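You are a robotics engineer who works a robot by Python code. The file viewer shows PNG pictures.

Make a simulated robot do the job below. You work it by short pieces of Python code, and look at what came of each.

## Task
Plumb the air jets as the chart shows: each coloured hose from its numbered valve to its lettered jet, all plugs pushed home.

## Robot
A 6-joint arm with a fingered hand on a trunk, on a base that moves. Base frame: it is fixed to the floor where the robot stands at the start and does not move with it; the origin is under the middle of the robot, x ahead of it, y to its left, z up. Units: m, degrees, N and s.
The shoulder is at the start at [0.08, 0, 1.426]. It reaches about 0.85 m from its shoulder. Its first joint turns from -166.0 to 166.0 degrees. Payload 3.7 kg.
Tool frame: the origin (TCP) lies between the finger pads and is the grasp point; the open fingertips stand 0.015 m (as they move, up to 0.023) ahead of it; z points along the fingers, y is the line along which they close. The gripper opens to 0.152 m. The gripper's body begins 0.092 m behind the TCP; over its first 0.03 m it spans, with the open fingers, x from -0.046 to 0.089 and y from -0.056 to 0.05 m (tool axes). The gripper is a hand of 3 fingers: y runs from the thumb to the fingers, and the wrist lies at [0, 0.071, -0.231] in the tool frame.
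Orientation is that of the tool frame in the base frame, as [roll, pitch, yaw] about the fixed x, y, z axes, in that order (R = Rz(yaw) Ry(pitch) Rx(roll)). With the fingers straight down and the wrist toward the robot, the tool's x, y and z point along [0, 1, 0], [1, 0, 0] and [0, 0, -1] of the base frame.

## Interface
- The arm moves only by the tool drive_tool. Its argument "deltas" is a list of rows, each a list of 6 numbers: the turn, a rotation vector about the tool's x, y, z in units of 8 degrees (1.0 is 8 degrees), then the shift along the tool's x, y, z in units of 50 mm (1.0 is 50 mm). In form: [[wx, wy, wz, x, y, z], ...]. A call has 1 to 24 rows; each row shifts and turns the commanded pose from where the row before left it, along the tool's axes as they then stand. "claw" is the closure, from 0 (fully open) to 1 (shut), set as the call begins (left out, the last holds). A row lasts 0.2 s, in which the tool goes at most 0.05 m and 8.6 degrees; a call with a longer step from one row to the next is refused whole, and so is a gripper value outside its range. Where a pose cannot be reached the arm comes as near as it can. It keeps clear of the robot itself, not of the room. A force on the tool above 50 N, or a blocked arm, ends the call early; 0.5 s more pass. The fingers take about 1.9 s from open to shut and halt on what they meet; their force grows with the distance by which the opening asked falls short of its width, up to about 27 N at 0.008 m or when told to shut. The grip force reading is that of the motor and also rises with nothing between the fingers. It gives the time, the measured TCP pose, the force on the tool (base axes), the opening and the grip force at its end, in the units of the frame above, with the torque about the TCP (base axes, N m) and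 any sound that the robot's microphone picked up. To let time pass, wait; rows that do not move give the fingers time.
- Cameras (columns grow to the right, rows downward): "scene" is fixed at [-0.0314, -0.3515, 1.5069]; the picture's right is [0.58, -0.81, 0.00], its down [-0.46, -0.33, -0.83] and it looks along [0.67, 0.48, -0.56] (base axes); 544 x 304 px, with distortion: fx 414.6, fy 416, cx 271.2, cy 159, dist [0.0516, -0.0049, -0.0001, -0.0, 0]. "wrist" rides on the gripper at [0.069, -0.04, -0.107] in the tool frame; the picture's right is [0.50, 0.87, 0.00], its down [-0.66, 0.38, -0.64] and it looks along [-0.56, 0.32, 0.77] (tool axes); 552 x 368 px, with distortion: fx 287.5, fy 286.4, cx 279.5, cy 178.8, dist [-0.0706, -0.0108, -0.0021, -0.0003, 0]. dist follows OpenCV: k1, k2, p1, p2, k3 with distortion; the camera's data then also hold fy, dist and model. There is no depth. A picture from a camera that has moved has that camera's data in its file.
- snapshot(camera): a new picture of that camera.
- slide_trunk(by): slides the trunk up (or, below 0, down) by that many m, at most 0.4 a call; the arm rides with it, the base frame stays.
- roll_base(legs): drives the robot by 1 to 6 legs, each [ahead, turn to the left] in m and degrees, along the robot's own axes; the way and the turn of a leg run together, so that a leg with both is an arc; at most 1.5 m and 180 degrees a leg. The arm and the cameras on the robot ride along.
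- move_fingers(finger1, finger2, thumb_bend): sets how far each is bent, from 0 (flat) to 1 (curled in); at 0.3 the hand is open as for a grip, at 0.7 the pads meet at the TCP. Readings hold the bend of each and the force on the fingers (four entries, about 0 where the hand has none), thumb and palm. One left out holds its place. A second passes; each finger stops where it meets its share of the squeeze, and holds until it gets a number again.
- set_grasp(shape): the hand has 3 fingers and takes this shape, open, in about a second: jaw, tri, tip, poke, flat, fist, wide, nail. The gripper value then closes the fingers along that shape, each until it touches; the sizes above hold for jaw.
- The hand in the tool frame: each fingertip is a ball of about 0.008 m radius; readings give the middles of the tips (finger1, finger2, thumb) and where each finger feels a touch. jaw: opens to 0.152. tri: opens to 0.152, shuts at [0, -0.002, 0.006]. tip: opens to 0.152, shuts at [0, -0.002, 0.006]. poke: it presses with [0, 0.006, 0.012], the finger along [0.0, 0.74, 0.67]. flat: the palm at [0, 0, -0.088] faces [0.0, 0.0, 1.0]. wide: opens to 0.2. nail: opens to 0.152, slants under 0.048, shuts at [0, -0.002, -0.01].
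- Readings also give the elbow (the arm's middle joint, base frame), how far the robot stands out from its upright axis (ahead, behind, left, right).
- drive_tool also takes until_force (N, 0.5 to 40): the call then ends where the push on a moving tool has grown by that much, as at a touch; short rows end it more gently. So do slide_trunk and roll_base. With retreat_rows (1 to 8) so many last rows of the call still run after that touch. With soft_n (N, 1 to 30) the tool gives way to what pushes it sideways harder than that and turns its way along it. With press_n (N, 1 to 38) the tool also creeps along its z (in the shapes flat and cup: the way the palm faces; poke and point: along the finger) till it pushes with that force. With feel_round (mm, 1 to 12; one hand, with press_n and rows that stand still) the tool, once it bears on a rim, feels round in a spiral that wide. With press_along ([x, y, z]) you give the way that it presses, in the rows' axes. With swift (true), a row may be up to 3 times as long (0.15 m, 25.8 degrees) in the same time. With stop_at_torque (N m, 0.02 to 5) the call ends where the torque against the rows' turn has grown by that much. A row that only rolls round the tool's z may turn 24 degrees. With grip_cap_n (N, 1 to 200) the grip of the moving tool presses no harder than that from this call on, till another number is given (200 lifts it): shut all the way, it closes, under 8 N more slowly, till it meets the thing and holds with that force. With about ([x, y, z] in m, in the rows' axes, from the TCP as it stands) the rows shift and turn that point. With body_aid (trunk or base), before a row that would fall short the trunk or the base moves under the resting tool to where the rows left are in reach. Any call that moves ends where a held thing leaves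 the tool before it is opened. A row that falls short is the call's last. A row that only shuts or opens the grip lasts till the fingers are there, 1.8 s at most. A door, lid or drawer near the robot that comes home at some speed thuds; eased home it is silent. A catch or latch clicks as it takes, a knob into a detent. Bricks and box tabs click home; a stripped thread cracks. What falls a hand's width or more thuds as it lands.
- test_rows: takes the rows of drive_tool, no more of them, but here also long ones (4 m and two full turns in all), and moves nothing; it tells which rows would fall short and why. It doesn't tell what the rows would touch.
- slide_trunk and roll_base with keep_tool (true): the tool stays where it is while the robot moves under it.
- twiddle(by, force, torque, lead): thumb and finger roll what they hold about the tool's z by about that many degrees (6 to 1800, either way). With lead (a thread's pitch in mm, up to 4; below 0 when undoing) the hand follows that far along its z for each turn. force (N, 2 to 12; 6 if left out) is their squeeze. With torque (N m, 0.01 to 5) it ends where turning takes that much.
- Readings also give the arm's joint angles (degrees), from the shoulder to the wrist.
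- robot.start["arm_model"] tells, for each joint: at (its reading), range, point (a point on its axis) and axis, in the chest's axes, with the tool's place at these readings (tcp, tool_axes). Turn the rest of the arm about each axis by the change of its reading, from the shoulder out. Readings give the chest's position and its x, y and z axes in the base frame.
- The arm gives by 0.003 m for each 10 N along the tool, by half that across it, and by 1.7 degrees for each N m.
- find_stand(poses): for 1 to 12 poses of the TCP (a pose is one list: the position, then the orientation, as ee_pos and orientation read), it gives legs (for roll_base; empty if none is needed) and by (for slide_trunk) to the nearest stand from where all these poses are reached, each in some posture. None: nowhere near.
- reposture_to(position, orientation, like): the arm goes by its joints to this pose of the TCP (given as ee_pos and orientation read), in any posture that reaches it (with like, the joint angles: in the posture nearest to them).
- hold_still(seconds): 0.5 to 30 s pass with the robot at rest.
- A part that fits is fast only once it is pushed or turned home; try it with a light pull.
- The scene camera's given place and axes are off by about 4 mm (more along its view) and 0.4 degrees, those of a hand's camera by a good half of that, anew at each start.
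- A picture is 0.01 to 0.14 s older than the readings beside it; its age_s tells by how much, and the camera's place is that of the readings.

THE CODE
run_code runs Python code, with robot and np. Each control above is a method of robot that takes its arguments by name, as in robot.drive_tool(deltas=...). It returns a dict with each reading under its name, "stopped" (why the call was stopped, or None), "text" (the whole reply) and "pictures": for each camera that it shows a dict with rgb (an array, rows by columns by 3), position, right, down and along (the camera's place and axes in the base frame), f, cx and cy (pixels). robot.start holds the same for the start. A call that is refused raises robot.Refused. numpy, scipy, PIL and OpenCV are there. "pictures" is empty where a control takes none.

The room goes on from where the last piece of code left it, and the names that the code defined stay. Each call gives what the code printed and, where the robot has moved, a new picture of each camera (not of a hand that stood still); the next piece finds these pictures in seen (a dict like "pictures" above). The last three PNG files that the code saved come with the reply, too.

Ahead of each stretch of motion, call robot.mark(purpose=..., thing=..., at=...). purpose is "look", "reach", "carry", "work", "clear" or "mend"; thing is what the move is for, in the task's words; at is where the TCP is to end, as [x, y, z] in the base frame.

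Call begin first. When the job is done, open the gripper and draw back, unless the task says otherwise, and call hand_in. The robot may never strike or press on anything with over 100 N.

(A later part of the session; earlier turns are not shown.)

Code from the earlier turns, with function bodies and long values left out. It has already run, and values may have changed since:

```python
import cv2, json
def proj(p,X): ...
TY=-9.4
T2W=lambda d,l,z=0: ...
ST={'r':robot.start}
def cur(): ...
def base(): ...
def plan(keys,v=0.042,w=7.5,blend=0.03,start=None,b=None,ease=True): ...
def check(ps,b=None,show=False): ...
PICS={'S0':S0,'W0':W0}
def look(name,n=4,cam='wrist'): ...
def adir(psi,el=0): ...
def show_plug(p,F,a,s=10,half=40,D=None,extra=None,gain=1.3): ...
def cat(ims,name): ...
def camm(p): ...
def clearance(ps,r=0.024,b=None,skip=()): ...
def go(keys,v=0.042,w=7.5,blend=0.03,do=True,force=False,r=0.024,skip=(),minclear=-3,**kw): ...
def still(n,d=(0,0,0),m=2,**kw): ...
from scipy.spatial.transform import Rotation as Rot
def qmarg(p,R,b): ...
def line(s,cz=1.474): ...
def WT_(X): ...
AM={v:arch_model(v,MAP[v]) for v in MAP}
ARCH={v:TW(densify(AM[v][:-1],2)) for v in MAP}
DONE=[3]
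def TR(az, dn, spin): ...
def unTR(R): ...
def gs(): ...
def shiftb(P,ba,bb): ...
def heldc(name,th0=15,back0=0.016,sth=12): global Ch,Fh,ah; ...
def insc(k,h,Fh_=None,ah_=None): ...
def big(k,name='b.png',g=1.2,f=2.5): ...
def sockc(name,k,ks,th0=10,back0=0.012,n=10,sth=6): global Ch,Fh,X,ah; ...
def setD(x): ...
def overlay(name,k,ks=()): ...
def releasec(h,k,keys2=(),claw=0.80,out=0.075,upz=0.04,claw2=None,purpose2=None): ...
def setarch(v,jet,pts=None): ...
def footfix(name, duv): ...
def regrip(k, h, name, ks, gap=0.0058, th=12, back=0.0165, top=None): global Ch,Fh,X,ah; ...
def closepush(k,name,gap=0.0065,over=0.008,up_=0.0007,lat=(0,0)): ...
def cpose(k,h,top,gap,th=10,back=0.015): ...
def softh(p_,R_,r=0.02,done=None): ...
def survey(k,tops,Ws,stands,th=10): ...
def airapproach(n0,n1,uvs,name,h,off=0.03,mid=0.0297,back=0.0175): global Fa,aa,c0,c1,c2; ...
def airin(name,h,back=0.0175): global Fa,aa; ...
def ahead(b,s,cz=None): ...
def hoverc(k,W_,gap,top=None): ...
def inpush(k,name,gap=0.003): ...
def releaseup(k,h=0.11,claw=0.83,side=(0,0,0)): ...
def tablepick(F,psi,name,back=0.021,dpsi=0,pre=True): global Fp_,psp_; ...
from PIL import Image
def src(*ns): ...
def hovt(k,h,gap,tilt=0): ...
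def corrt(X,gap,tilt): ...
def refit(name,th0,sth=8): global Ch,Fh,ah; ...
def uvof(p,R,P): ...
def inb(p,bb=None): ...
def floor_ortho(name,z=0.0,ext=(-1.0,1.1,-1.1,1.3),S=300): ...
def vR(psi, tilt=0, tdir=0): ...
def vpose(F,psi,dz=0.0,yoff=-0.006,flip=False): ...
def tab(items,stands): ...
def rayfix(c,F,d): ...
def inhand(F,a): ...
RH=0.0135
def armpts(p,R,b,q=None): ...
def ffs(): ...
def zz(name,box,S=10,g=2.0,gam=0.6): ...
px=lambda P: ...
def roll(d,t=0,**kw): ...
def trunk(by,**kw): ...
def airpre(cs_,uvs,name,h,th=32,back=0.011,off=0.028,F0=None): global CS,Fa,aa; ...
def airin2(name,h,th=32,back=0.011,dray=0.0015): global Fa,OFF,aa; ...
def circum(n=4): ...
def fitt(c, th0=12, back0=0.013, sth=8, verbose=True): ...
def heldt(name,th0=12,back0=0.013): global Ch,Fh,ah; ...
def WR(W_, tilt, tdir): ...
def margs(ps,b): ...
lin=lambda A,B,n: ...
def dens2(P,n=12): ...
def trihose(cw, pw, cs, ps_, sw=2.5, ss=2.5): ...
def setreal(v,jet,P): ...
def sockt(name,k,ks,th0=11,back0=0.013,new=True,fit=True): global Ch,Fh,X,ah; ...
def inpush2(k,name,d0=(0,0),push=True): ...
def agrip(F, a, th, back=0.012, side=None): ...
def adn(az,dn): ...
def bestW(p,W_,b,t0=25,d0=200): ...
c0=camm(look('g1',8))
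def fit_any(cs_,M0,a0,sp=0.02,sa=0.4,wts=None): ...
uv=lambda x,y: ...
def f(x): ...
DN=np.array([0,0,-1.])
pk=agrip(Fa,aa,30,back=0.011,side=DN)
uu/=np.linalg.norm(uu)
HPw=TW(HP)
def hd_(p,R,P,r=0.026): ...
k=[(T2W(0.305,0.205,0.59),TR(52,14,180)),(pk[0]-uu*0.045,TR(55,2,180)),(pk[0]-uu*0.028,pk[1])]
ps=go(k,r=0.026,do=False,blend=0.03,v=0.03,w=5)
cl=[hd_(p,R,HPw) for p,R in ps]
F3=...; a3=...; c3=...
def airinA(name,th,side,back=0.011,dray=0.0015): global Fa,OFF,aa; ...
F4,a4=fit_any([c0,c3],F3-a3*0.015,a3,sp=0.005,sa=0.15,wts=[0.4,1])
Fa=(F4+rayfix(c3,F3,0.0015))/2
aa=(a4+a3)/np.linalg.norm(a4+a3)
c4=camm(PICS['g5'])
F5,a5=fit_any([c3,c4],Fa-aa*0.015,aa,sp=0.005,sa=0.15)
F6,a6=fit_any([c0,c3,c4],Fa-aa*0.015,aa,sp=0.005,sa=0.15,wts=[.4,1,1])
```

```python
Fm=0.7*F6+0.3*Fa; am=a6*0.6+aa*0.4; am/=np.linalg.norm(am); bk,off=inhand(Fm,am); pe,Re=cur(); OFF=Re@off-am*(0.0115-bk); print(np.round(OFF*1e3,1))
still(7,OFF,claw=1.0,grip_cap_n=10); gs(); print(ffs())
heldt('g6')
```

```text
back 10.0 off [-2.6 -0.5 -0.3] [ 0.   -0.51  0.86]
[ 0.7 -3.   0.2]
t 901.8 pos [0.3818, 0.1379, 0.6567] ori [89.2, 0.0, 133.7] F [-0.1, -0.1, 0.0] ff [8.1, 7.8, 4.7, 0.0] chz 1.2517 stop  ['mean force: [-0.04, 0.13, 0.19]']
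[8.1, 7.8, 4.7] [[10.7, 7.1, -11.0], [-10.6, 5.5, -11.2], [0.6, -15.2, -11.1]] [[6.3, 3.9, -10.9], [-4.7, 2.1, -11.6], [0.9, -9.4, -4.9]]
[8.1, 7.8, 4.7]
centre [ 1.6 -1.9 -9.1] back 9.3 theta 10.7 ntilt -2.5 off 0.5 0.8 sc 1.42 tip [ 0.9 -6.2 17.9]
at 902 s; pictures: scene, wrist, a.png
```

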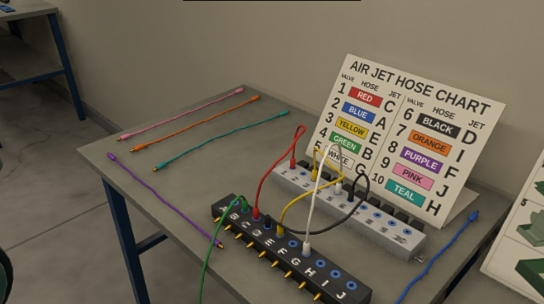

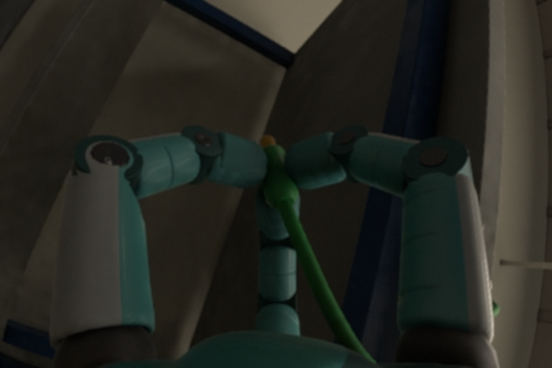

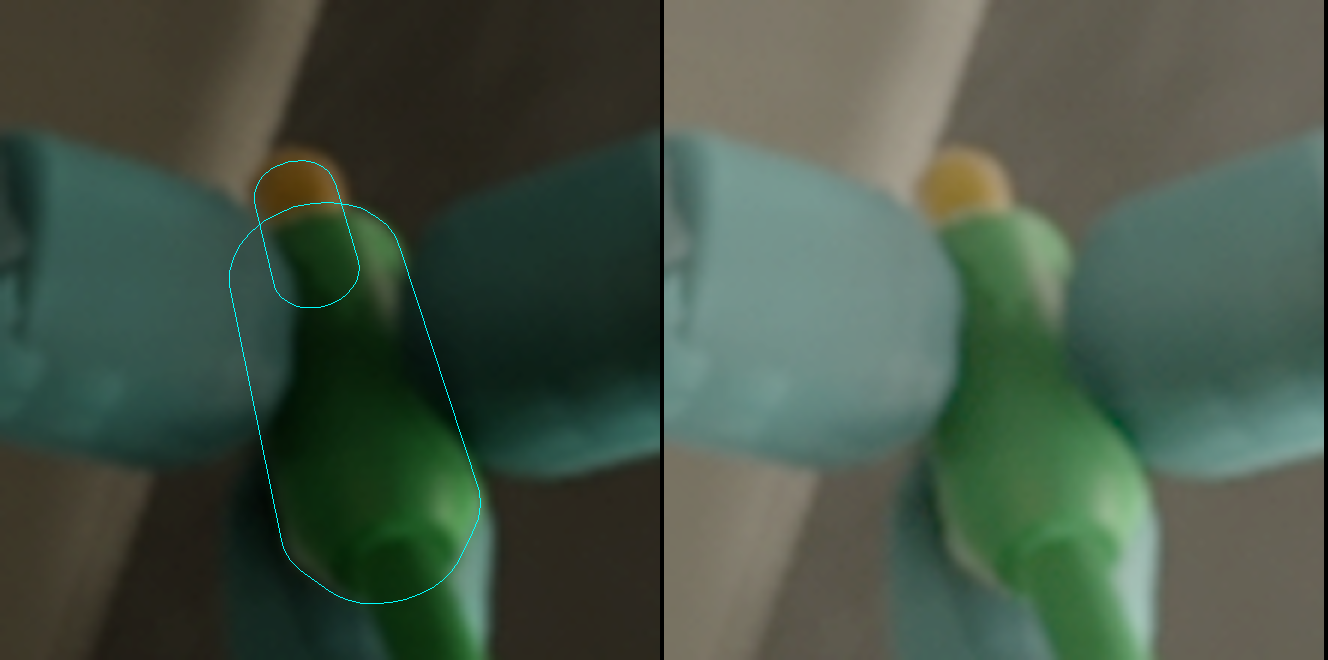

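```python
b0=base(); print(b0)
for W_ in (120,180,60):
    hp=hoverc('4',W_,-0.013); print(W_,np.round(WT_(hp[0]),3),unTR(hp[1]),clearance([hp],RH,line(-0.05)))
    print([(round(-0.38+ds,2),[int(qmarg(*hoverc('4',W_,g),ahead(b0,ds,1.474))[0]) for g in (0,0.08,0.16)]) for ds in (0.24,0.28,0.33,0.38,0.42)])
bH=ahead(b0,0,1.474); st=shiftb((T2W(0.27,0.19,0.66),WR(60,50,235)),b0,bH)
ps=plan([(T2W(0.31,0.16,0.665),TR(55,15,180)),(T2W(0.265,0.17,0.665),WR(62,48,235))],start=ST['cmd'],blend=0.04); print(check(ps),[int(qmarg(p,R,b0)[0]) for p,R in ps])
for p_ in ((0.27,0.17,0.665),(0.28,0.2,0.665),(0.28,0.12,0.665)):
    for W_ in (60,90): print(p_,W_,bestW(T2W(*p_),W_,b0,35,220))
for p_ in ((0.29,0.13,1.0),(0.37,0.06,1.11)):
    for W_ in (100,120): print(p_,W_,bestW(T2W(*p_),W_,bH,30,210))
```

```text
(-0.0734, -0.0498, np.float64(35.788108786900025), 1.2517)
120 [0.697 0.133 0.881] [ 133.1   79.  -166.7] {'valves': (4, 'th'), 'plugs': (4, 'f2')}
[(-0.14, [-99, 27, 24]), (-0.1, [-99, 35, 20]), (-0.05, [34, 31, 17]), (0.0, [34, 30, 15]), (0.04, [30, 29, 15])]
180 [0.694 0.131 0.881] [-166.9   79.  -166.7] {'valves': (4, 'th'), 'plugs': (1, 'f2')}
[(-0.14, [-99, -4, -4]), (-0.1, [0, 0, -1]), (-0.05, [5, 3, 3]), (0.0, [11, 9, 7]), (0.04, [16, 13, 11])]
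60 [0.7   0.131 0.881] [  73.1   79.  -166.7] {'valves': (4, 'th'), 'plugs': (0, 'th')}
[(-0.14, [-99, -99, 4]), (-0.1, [-99, 15, -1]), (-0.05, [-99, 9, -4]), (0.0, [24, 6, -6]), (0.04, [22, 6, -6])]
rows 8 margin 36 maxstep 15 minJ6 38 end [ 23. -15. 103.   1. -79. -38.] [18, 15, 11, 8, 6, 4, 3, 2, 2]
(0.27, 0.17, 0.665) 60 (array([ 34., 245.]), 14, array([  22.,   -4.,   99.,   -1., -101.,  -38.]))
(0.27, 0.17, 0.665) 90 (array([ 23., 215.]), 14, array([   2.,   -4.,   98.,  -32., -100.,  -44.]))
(0.28, 0.2, 0.665) 60 (array([ 34., 220.]), 14, array([  6.,  -4.,  98., -13., -98., -18.]))
(0.28, 0.2, 0.665) 90 (array([ 31., 215.]), 14, array([ -2.,  -4.,  96., -32., -94., -35.]))
(0.28, 0.12, 0.665) 60 (array([ 35., 247.]), 14, array([  34.,   -4.,   99.,   -2., -101.,  -51.]))
(0.28, 0.12, 0.665) 90 (array([ 30., 259.]), 14, array([ 30.,  -4., 100., -12., -93., -73.]))
(0.29, 0.13, 1.0) 100 (array([ 40., 256.]), 13, array([  35.,   -6.,  122.,   -4., -102.,  -86.]))
(0.29, 0.13, 1.0) 120 (array([ 21., 247.]), 14, array([  18.,   -4.,  124.,  -27., -101.,  -97.]))
(0.37, 0.06, 1.11) 100 (array([ 40., 186.]), 14, array([  17.,   -1.,  133.,  -54., -101.,  -83.]))
(0.37, 0.06, 1.11) 120 (array([ 26., 195.]), 14, array([  23.,    5.,  133.,  -44., -101., -112.]))
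at 902 s; pictures: none, as the robot has not moved
```

```python
k=[(T2W(0.315,0.17,0.665),TR(55,14,180)),(T2W(0.27,0.185,0.675),WR(66,34,228))]
ps=go(k,r=RH,do=False,blend=0.04); print([int(qmarg(p,R,b0)[0]) for p,R in ps]); print(clearance([(k[-1][0]+[0,0,z],k[-1][1]) for z in (0.05,0.1,0.15,0.2)],RH))
robot.mark(purpose='mend',thing='green hose plug to valve 4',at=[float(x) for x in hoverc('4',120,0.0)[0]])
go(k,r=RH,blend=0.04,claw=1.0,grip_cap_n=18); trunk(1.474-base()[3]); gs()
look('w0'); look('s0',cam='scene'); big('w0','a.png'); big('s0','b.png',g=1.1)
```

```text
rows 10 margin 17 maxstep 16 minJ6 38 end [ 10.  -7. 103. -12. -98. -29.] | every row is in reach | {}
[18, 15, 11, 7, 6, 5, 4, 5, 7, 9, 10]
{'table': (29, 'f2')}
rows 10 margin 17 maxstep 16 minJ6 38 end [ 10.  -7. 103. -12. -98. -29.] | every row is in reach | {}
t 904.2 pos [0.2969, 0.1391, 0.6759] ori [147.0, 10.1, 143.6] F [-0.8, -0.2, -0.1] ff [14.1, 13.3, 10.4, 0.0] chz 1.2517 stop  []
t 907.5 pos [0.2958, 0.1391, 0.8972] ori [147.0, 10.0, 143.7] F [-0.6, 1.0, -0.4] ff [13.9, 12.9, 11.9, 0.0] chz 1.4732 stop  []
[13.9, 12.9, 11.9] [[11.6, 6.4, -11.3], [-10.6, 5.5, -11.2], [0.3, -13.6, -11.4]] [[6.5, 3.3, -8.7], [-4.5, 2.4, -9.3], [1.6, -8.0, -6.4]]
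at 908 s; pictures: scene, wrist, a.png, b.png
```

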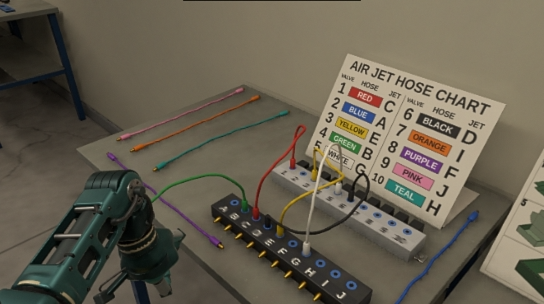

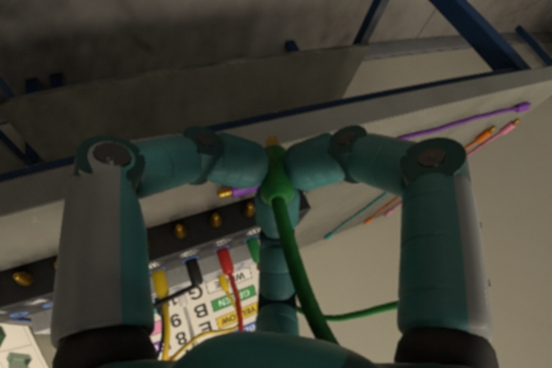

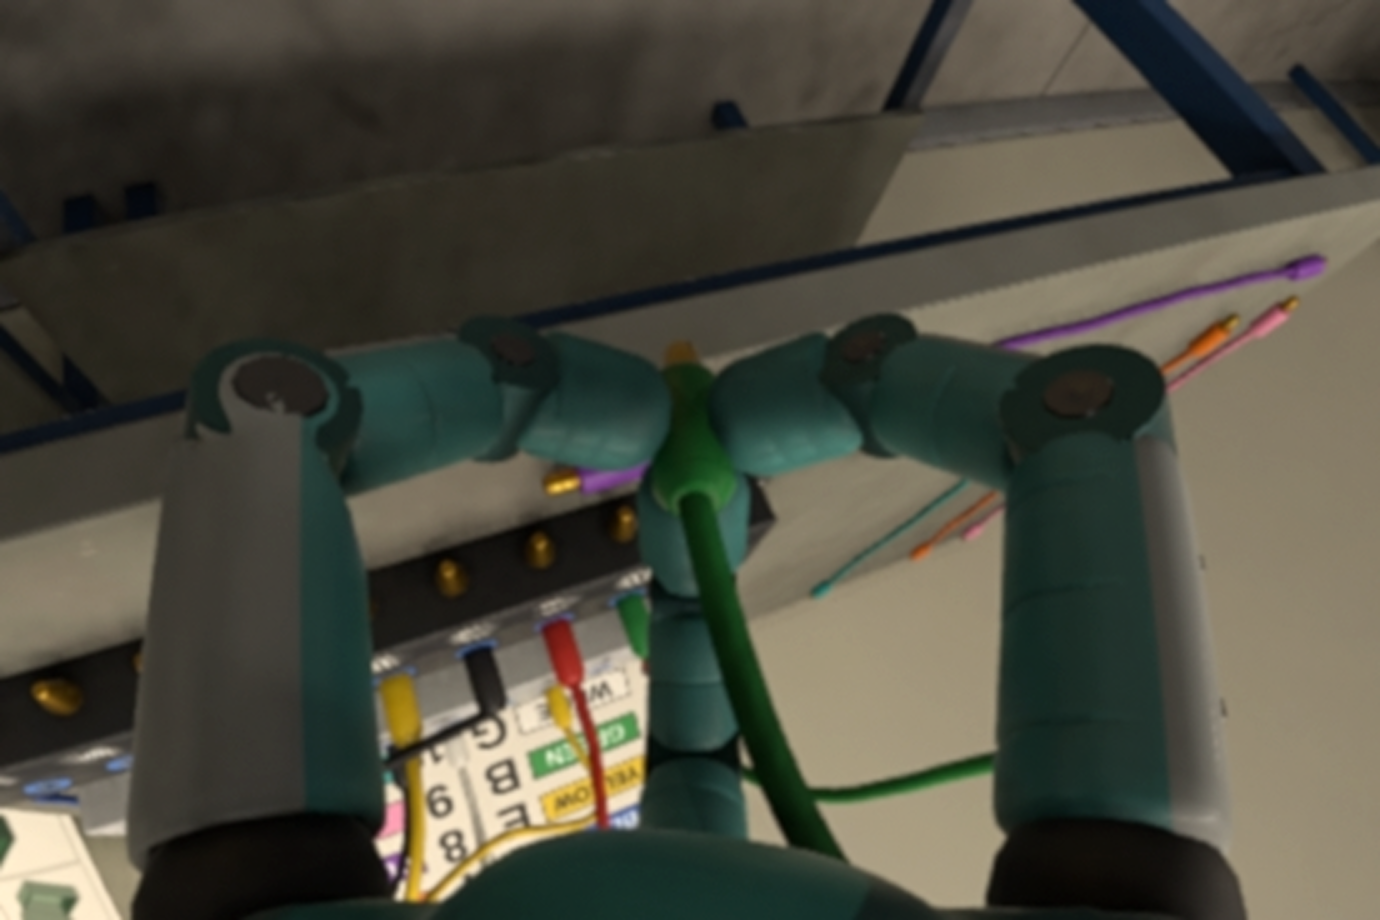

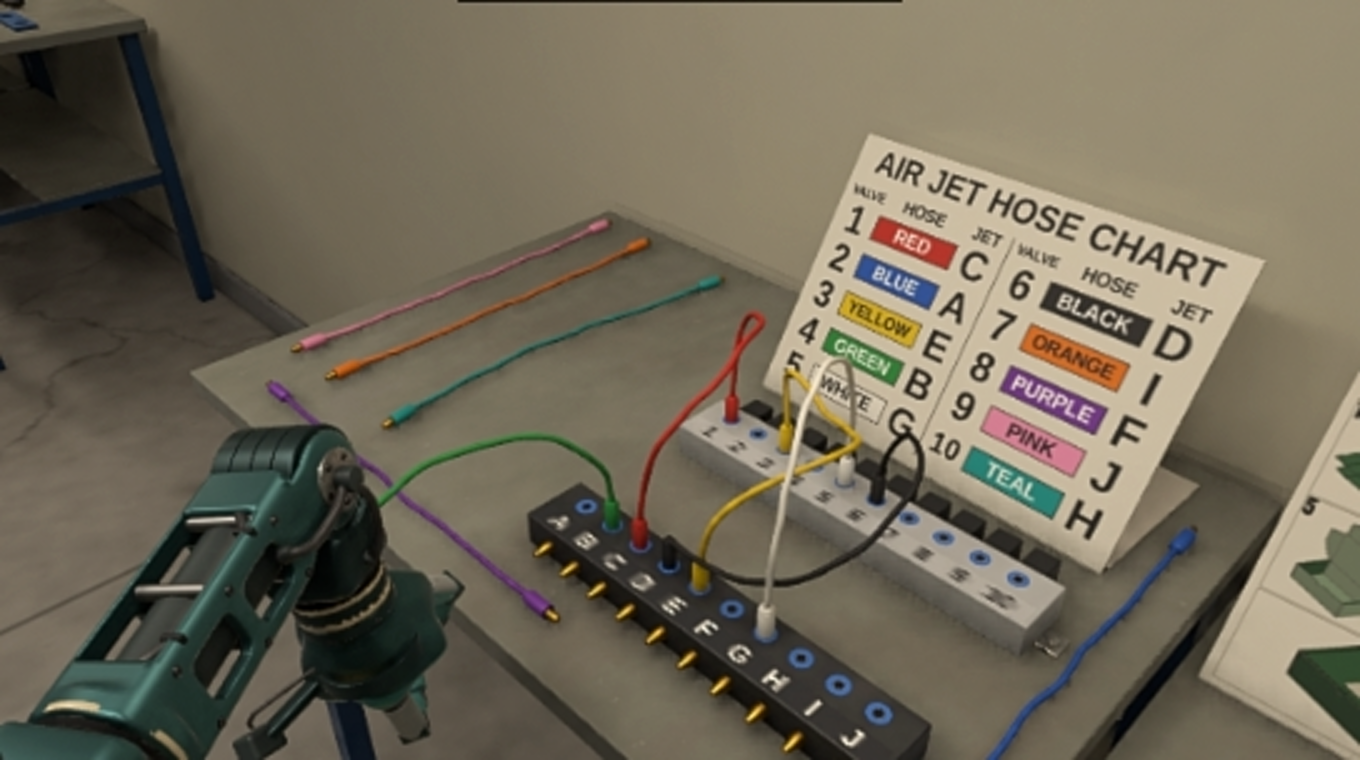

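```python
k=[(T2W(0.305,0.13,1.01),WR(100,38,245)),(T2W(0.37,0.07,1.11),WR(120,27,197))]
ps=go(k,r=RH,do=False,blend=0.06); print([int(qmarg(p,R,base())[0]) for p,R in ps])
go(k,r=RH,blend=0.06); gs()
cw=camm(look('w1',6)); cs=camm(look('s1',6,cam='scene')); big('w1','a.png'); big('s1','b.png',g=1.1)
```

```text
rows 11 margin 10 maxstep 12 minJ6 98 end [  22.    5.  133.  -44. -101. -110.] | every row is in reach | {}
[10, 9, 9, 9, 10, 12, 12, 10, 10, 11, 13, 13]
rows 11 margin 10 maxstep 12 minJ6 98 end [  22.    5.  133.  -44. -101. -110.] | every row is in reach | {}
t 910.2 pos [0.3775, 0.0067, 1.1103] ori [-173.2, 25.9, -157.9] F [0.2, -0.2, -0.3] ff [13.9, 13.2, 12.6, 0.1] chz 1.4732 stop  []
[13.9, 13.2, 12.6] [[11.6, 6.4, -11.3], [-10.6, 5.5, -11.2], [0.3, -13.6, -11.4]] [[7.0, 4.1, -8.6], [-4.5, 1.5, -8.9], [0.1, -7.7, -7.5]]
at 910 s; pictures: scene, wrist, a.png, b.png
```

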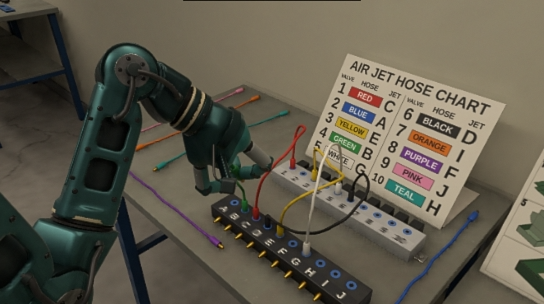

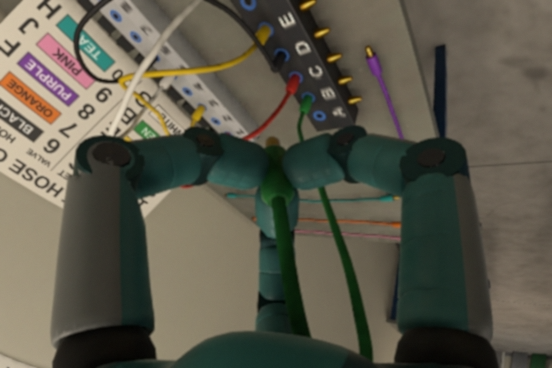

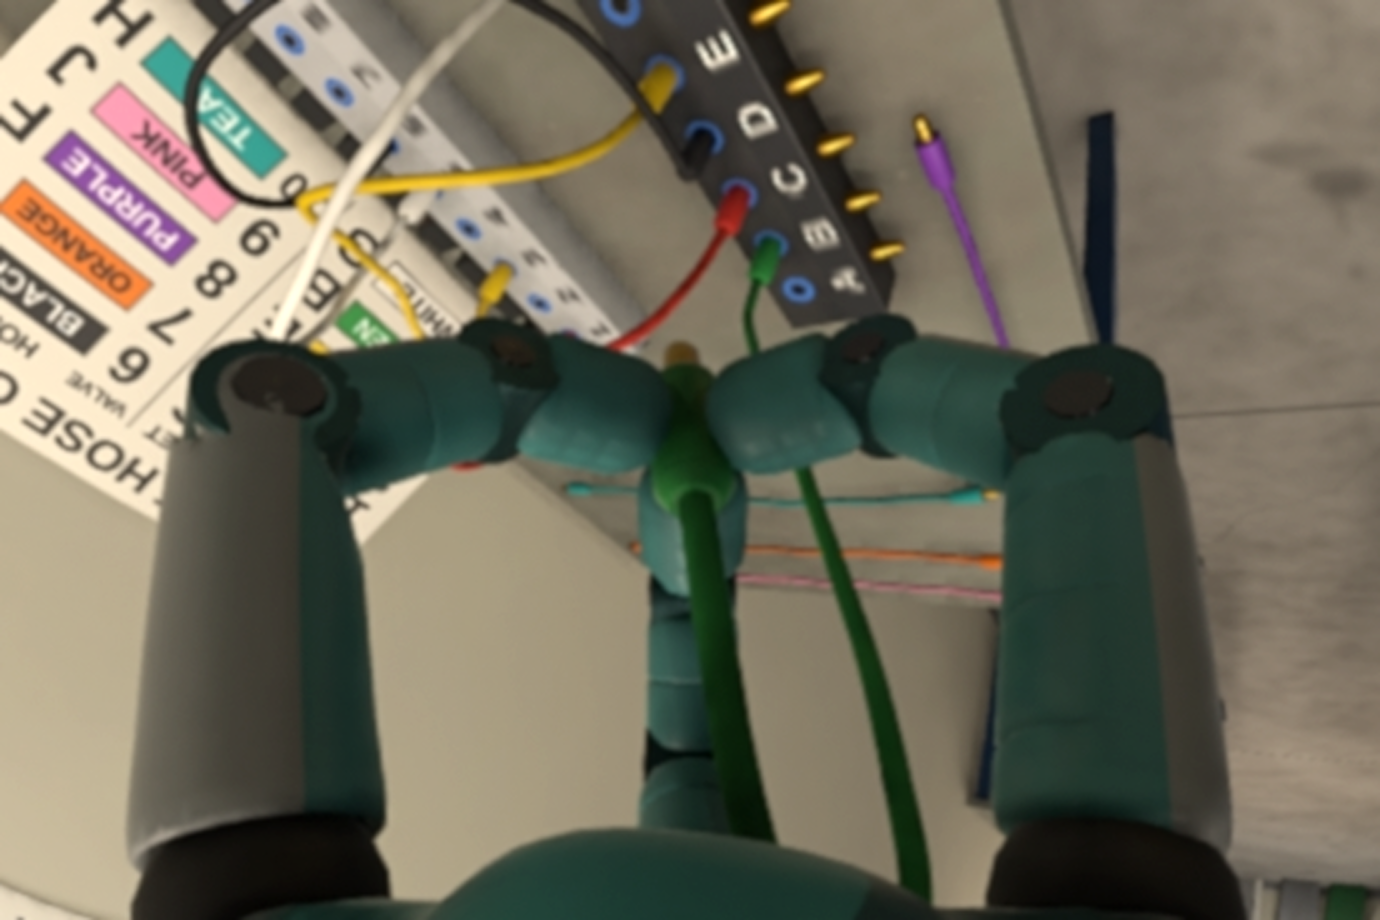

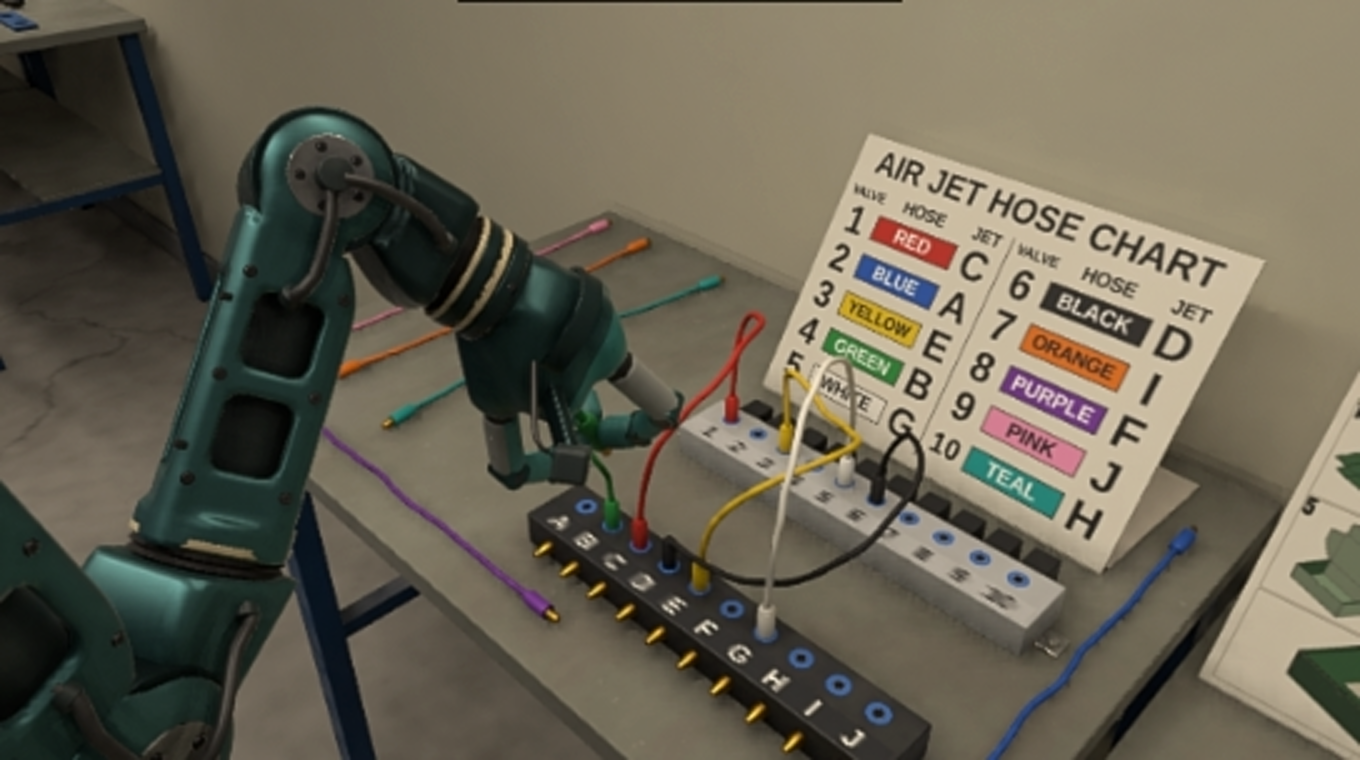

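```python
roll(0.335); gs(); print(base(),np.round(WT_(cur()[0]),3))
cw2=camm(look('w2',6)); cs2=camm(look('s2',6,cam='scene')); big('w2','a.png'); big('s2','b.png',g=1.1)
```

```text
t 913.0 pos [0.6519, 0.2031, 1.1096] ori [-173.3, 26.3, -158.0] F [-0.4, -1.4, -0.2] ff [13.8, 13.6, 12.6, 0.0] chz 1.4732 stop  []
[13.8, 13.6, 12.6] [[11.6, 6.4, -11.3], [-10.6, 5.5, -11.2], [0.3, -13.6, -11.4]] [[7.0, 3.1, -9.5], [-5.0, 2.3, -8.9], [0.1, -7.9, -7.2]]
(0.2002, 0.1467, np.float64(35.66888977983982), 1.4732) [0.61  0.307 1.11 ]
at 913 s; pictures: scene, wrist, a.png, b.png
```

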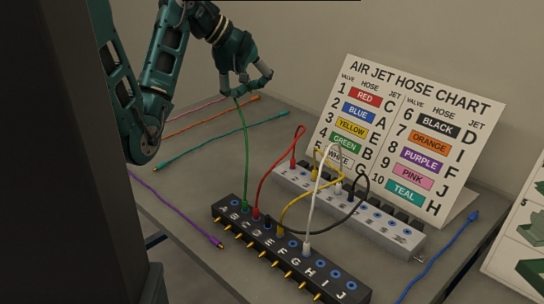

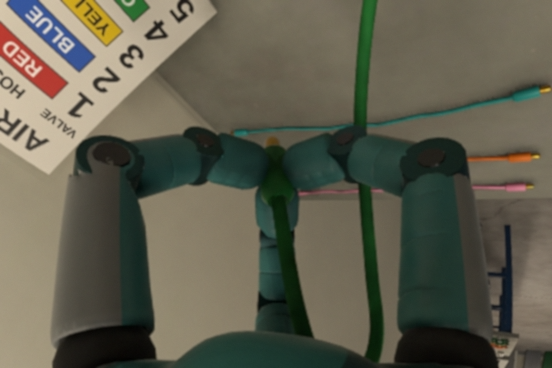

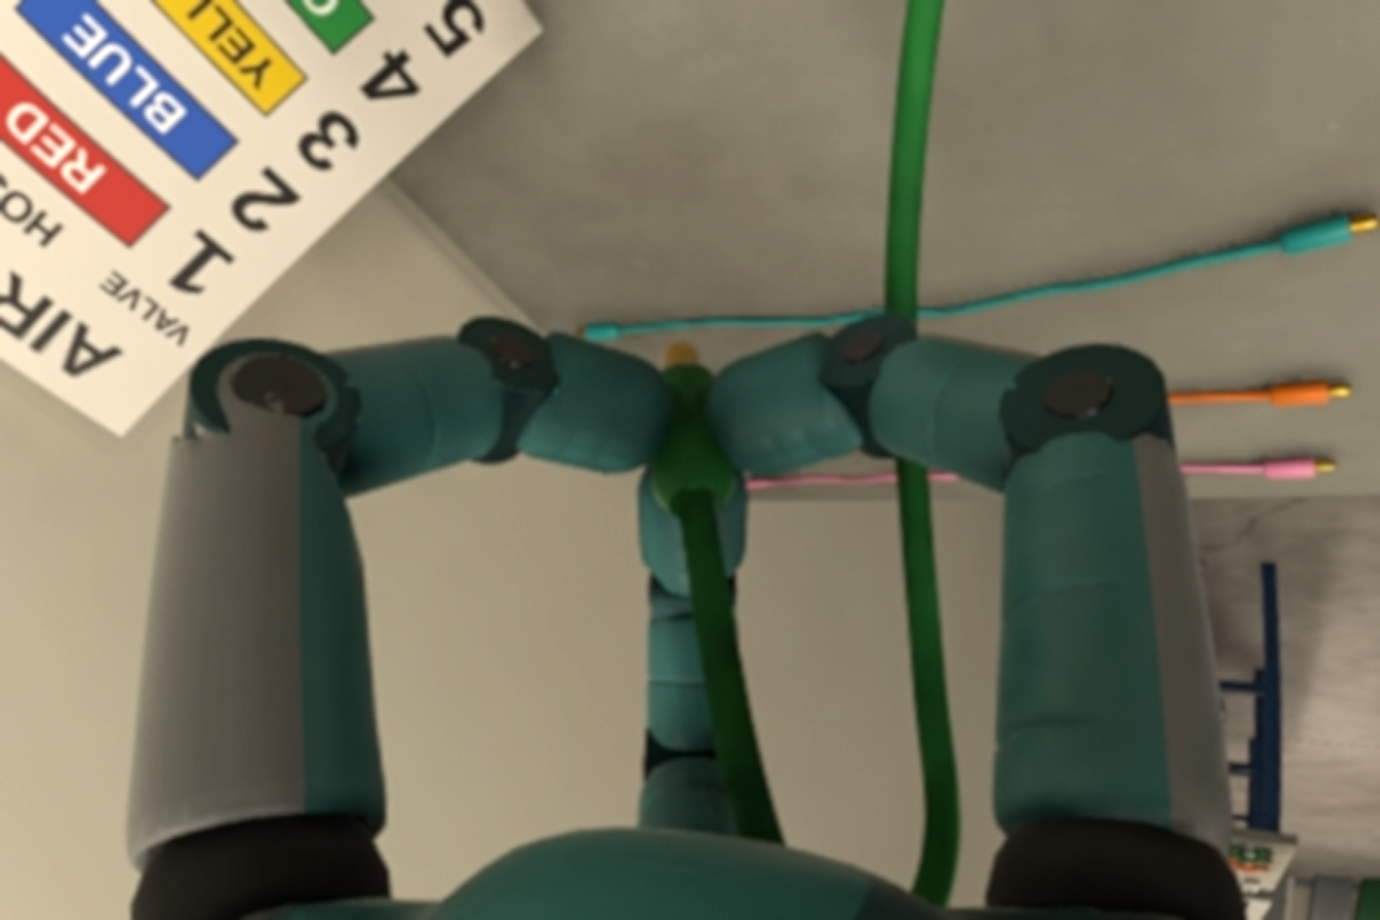

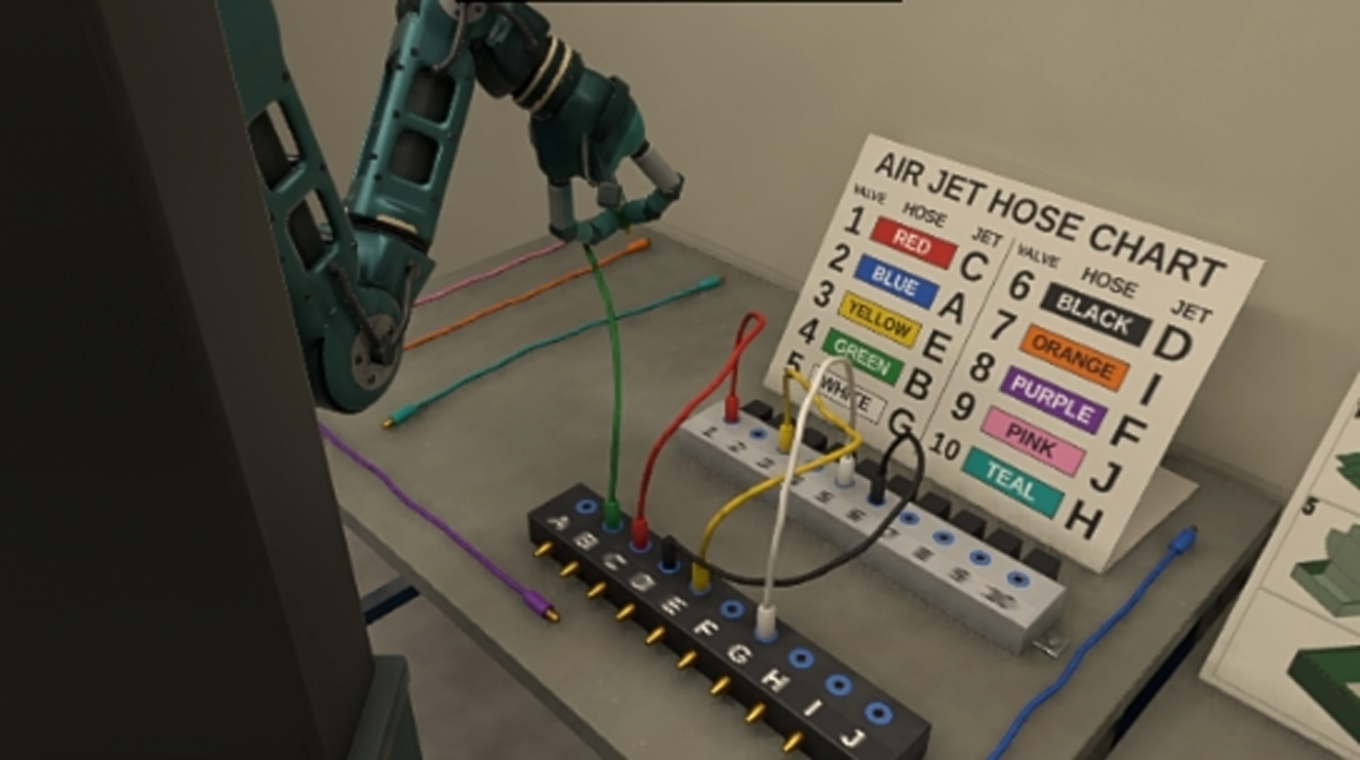

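```python
Y=trihose(cw,[(645,110),(600,150),(540,172),(460,180),(380,185),(320,193),(303,207),(330,232),(375,265),(405,305),(420,335)],cs,[(702,560),(712,520),(740,497),(790,475),(835,457),(857,440),(840,420),(815,392),(795,372),(787,380),(787,420)])
print('Y',np.round(Y[::5],3).tolist())
Wh=trihose(cw,[(505,0),(440,60),(400,115),(360,170),(325,230),(295,295),(280,335)],cs,[(772,560),(783,500),(797,440),(812,390),(828,362),(843,360)])
print('W',np.round(Wh[::5],3).tolist())
Wh2=trihose(cw,[(310,335),(350,285),(385,245),(405,215)],cs,[(843,360),(852,385),(853,425),(848,455)])
print('W2',np.round(Wh2[::4],3).tolist())
print('AM3',np.round(AM[3][::4],3).tolist()); print('AM1',np.round(AM[1],3).tolist()); print('AM6',np.round(AM[6][::3],3).tolist())
im=cv2.resize(np.clip(PICS['s2']['rgb']*1.2,0,255).astype(np.uint8),None,fx=2.5,fy=2.5,interpolation=cv2.INTER_CUBIC)
for v in DONE: cv2.polylines(im,[((proj(cs2,ARCH[v])+0.3)*2.5).astype(np.int32)],False,(255,0,255),1)
Image.fromarray(im[250:720,500:1100]).resize((1200,940)).save('a.png')
```

```text
Y [[0.499, 0.094, 0.902], [0.501, 0.088, 0.932], [0.501, 0.075, 0.965], [0.516, 0.063, 0.981], [0.536, 0.05, 0.991], [0.562, 0.038, 0.997], [0.588, 0.03, 1.0], [0.604, 0.031, 1.0], [0.636, 0.046, 0.984], [0.66, 0.07, 0.968], [0.686, 0.1, 0.954], [0.696, 0.126, 0.955], [0.697, 0.141, 0.961]]
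W [[0.494, 0.018, 0.949], [0.501, 0.018, 0.972], [0.507, 0.02, 0.995], [0.515, 0.023, 1.013], [0.524, 0.026, 1.029], [0.538, 0.032, 1.044], [0.558, 0.041, 1.057], [0.572, 0.047, 1.065]]
W2 [[0.664, 0.08, 1.021], [0.684, 0.086, 0.987], [0.694, 0.089, 0.956], [0.7, 0.093, 0.928], [0.696, 0.091, 0.913]]
AM3 [[0.697, 0.167, 0.905], [0.699, 0.162, 0.967], [0.657, 0.075, 0.973], [0.611, 0.033, 0.996], [0.561, 0.041, 0.996], [0.517, 0.069, 0.974]]
AM1 [[0.697, 0.241, 0.905], [0.697, 0.241, 0.937], [0.694, 0.24, 0.968], [0.686, 0.237, 0.998], [0.672, 0.232, 1.026], [0.652, 0.224, 1.048], [0.626, 0.214, 1.063], [0.597, 0.204, 1.069], [0.567, 0.193, 1.064], [0.541, 0.183, 1.049], [0.521, 0.176, 1.027], [0.506, 0.17, 0.999], [0.499, 0.168, 0.969], [0.496, 0.167, 0.938], [0.496, 0.167, 0.906], [0.497, 0.167, 0.866]]
AM6 [[0.697, 0.056, 0.905], [0.672, 0.016, 0.974], [0.6, -0.025, 0.965], [0.526, -0.003, 0.922], [0.488, 0.073, 0.901], [0.497, 0.13, 0.865]]
at 913 s; pictures: a.png
```

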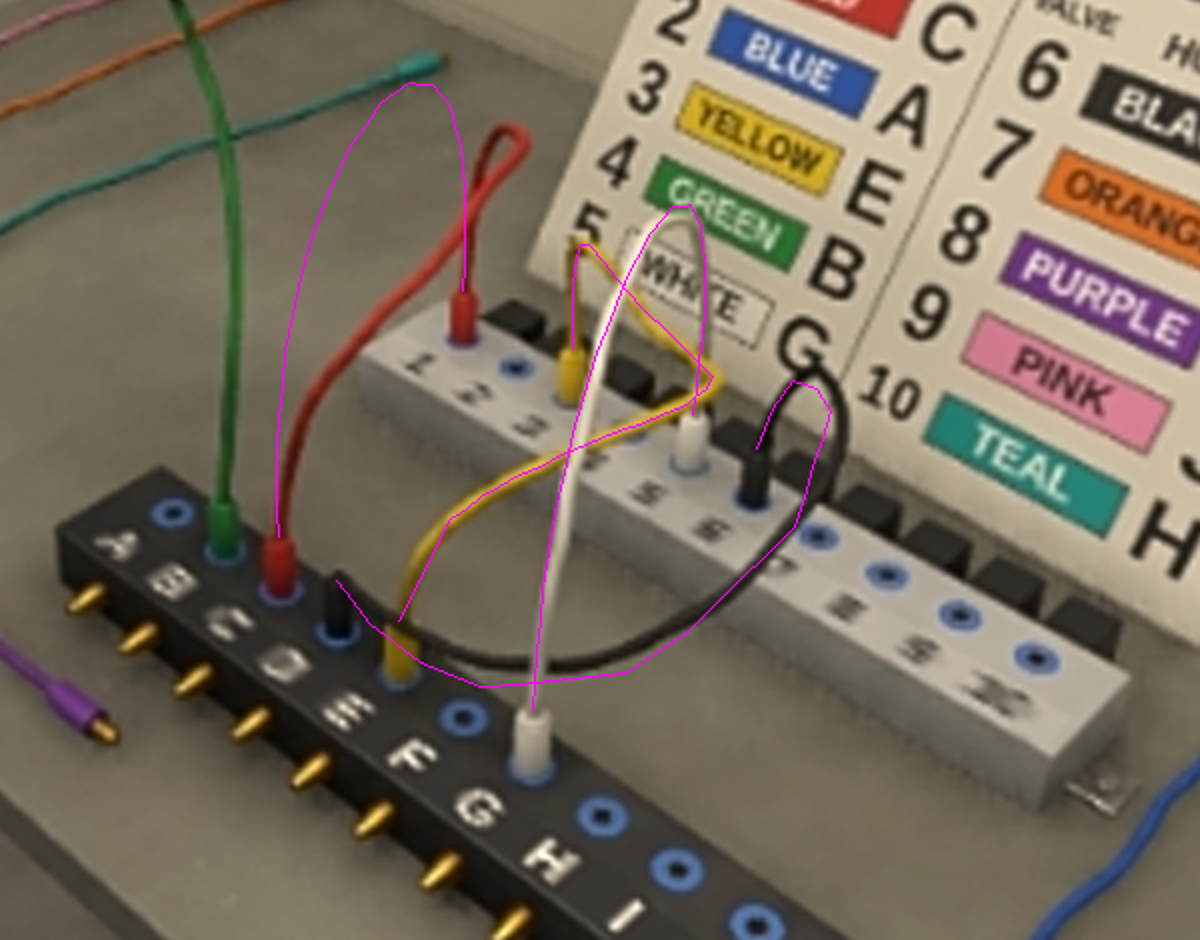

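```python
hp=hoverc('4',120,0.02); print(np.round(WT_(hp[0]),3))
k=[(T2W(0.68,0.22,1.10),WR(120,19,225)),(T2W(0.735,0.145,1.04),hp[1])]
ps=go(k,r=RH,do=False,blend=0.05,v=0.035); print([int(qmarg(p,R,base())[0]) for p,R in ps]); print([softh(p,R,RH) for p,R in ps])
print(clearance([(T2W(0.74,0.14,z),hp[1]) for z in (1.0,0.97,0.95)],RH))
go(k,r=RH,blend=0.05,v=0.035); gs()
cw2=camm(look('w2',6)); cs2=camm(look('s2',6,cam='scene')); big('w2','a.png'); big('s2','b.png',g=1.1)
```

```text
[0.697 0.133 0.914]
rows 8 margin 14 maxstep 15 minJ6 91 end [  52.   40.   68.  -24.  -91. -132.] | every row is in reach | {}
[14, 14, 14, 14, 15, 15, 18, 22, 24]
['', '', '', '', '', '', '', '', '']
{}
rows 8 margin 14 maxstep 15 minJ6 91 end [  52.   40.   68.  -24.  -91. -132.] | every row is in reach | {}
t 915.2 pos [0.7458, 0.0235, 1.0407] ori [169.2, -2.3, -159.5] F [0.4, -0.3, -1.0] ff [13.8, 13.4, 12.5, 0.0] chz 1.4732 stop  []
[13.8, 13.4, 12.5] [[11.6, 6.4, -11.3], [-10.6, 5.5, -11.2], [0.3, -13.6, -11.4]] [[5.9, 3.9, -8.3], [-5.1, 1.9, -8.9], [-1.0, -8.0, -7.8]]
at 915 s; pictures: scene, wrist, a.png, b.png
```

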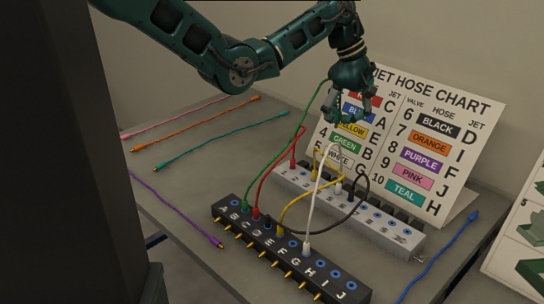

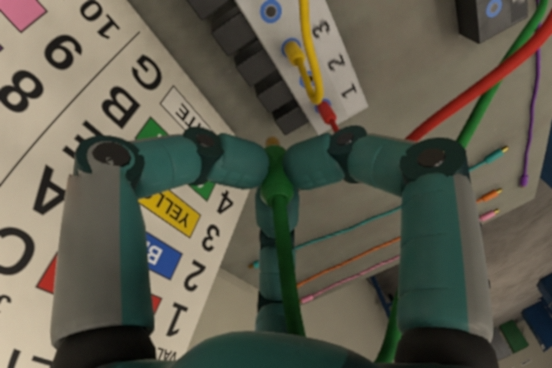

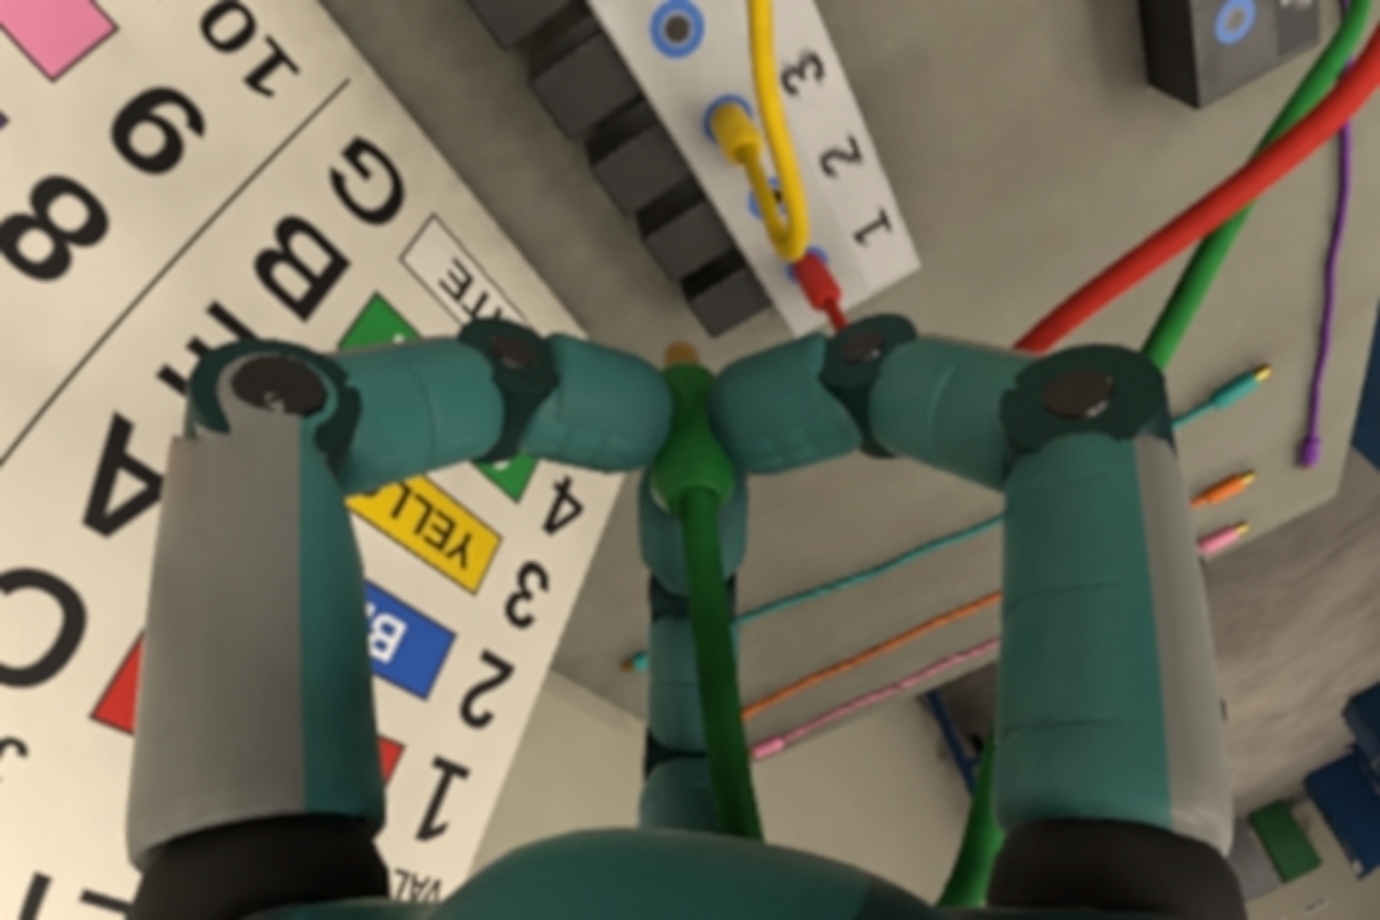

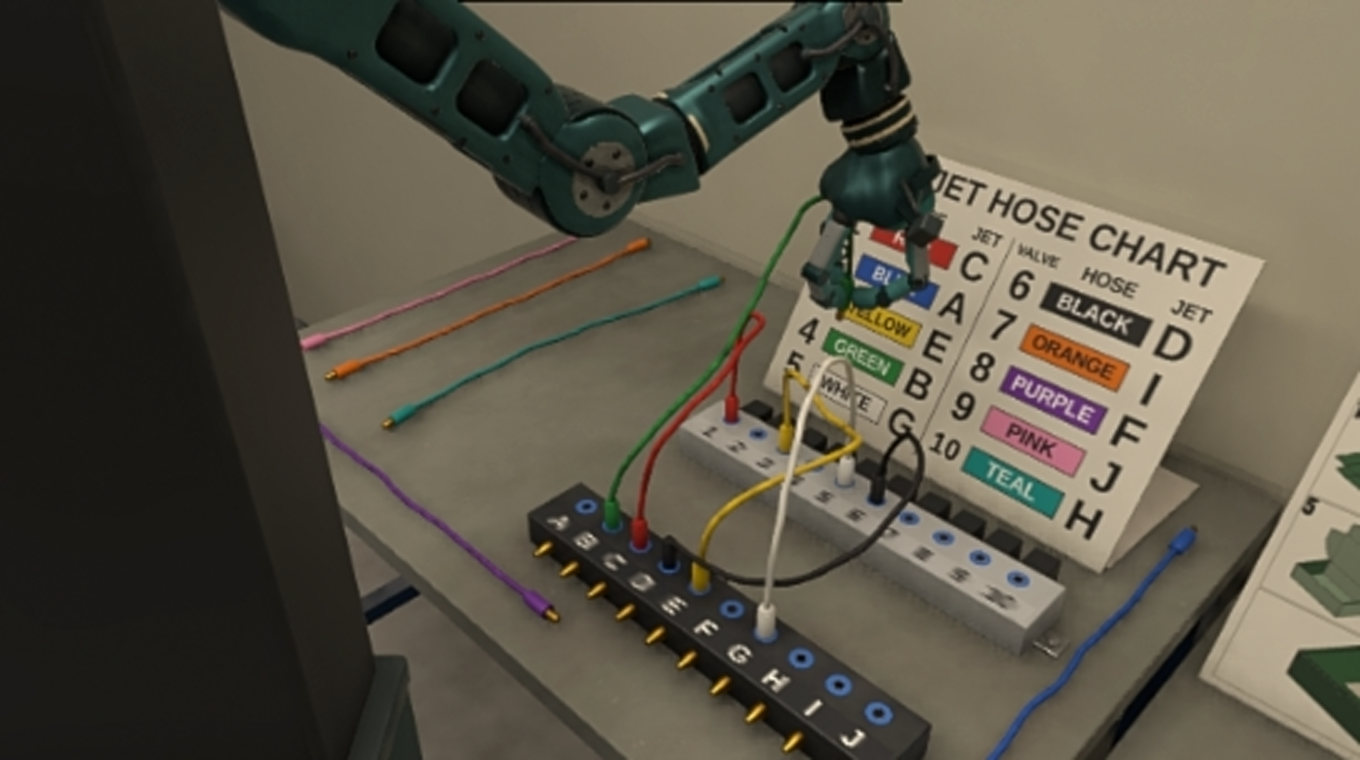

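```python
k=[(T2W(0.772,0.138,0.985),hp[1]),(T2W(0.772,0.135,0.94),hp[1]),(T2W(0.73,0.134,0.93),hp[1])]
ps=go(k,r=RH,do=False,blend=0.015,v=0.02); print([int(qmarg(p,R,base())[0]) for p,R in ps]); print([softh(p,R,RH) for p,R in ps])
```

```text
unreachable at [0.7819 0.0078 0.9458] | would fall short: row 6 (row 6: the arm is stretched; short by 0.012 m and 0.0 degrees; another posture of the arm reaches the last pose; with body_aid the robot looks for a place from which the rows are in reach) | {}
[24, 26, 31, 35, 23, 9, -99, 12, 28, 32]
['', '', '', '', '', '', '', '', '3:f14', '3:f110']
at 915 s; pictures: scene, wrist
```

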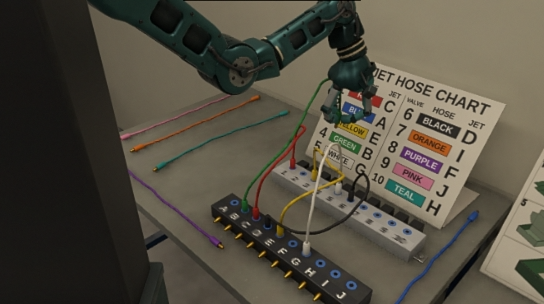

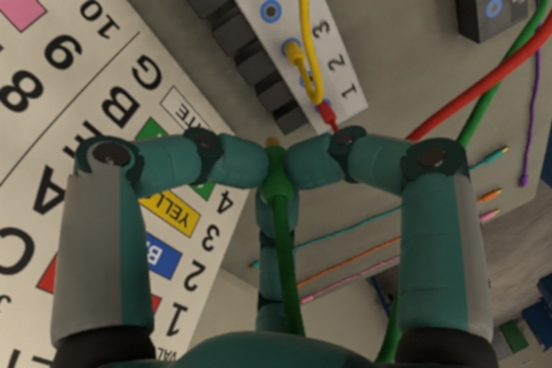

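```python
def lean(R,t,d): return Rot.from_rotvec(np.cross([0,0,1.],adir(d+TY))*np.radians(t)).as_matrix()@R
R1=lean(hp[1],10,190)
k=[(T2W(0.775,0.138,0.99),R1),(T2W(0.775,0.135,0.95),R1),(T2W(0.73,0.134,0.935),lean(hp[1],4,190))]
ps=go(k,r=RH,do=False,blend=0.015,v=0.02); print([int(qmarg(p,R,base())[0]) for p,R in ps]); print([softh(p,R,RH) for p,R in ps])
go(k,r=RH,blend=0.015,v=0.02); gs()
cw2=camm(look('w2',6)); cs2=camm(look('s2',6,cam='scene')); big('w2','a.png'); big('s2','b.png',g=1.1)
```

```text
rows 9 margin 27 maxstep 6 minJ6 64 end [  54.   35.   54.  -24.  -70. -124.] | every row is in reach | {}
[24, 26, 32, 37, 43, 40, 37, 38, 41, 42]
['', '', '', '', '', '', '', '', '3:f16', '3:f112']
rows 9 margin 27 maxstep 6 minJ6 64 end [  54.   35.   54.  -24.  -70. -124.] | every row is in reach | {}
t 917.4 pos [0.7406, 0.0129, 0.9351] ori [170.6, 1.3, -159.4] F [0.7, -1.0, -0.9] ff [15.9, 15.2, 13.6, 0.0] chz 1.4733 stop  []
[15.9, 15.2, 13.6] [[11.5, 5.5, -9.7], [-8.0, 5.2, -9.9], [0.3, -13.6, -11.4]] [[6.3, 2.5, -8.8], [-4.7, 2.4, -7.9], [-0.1, -7.7, -7.6]]
at 917 s; pictures: scene, wrist, a.png, b.png
```

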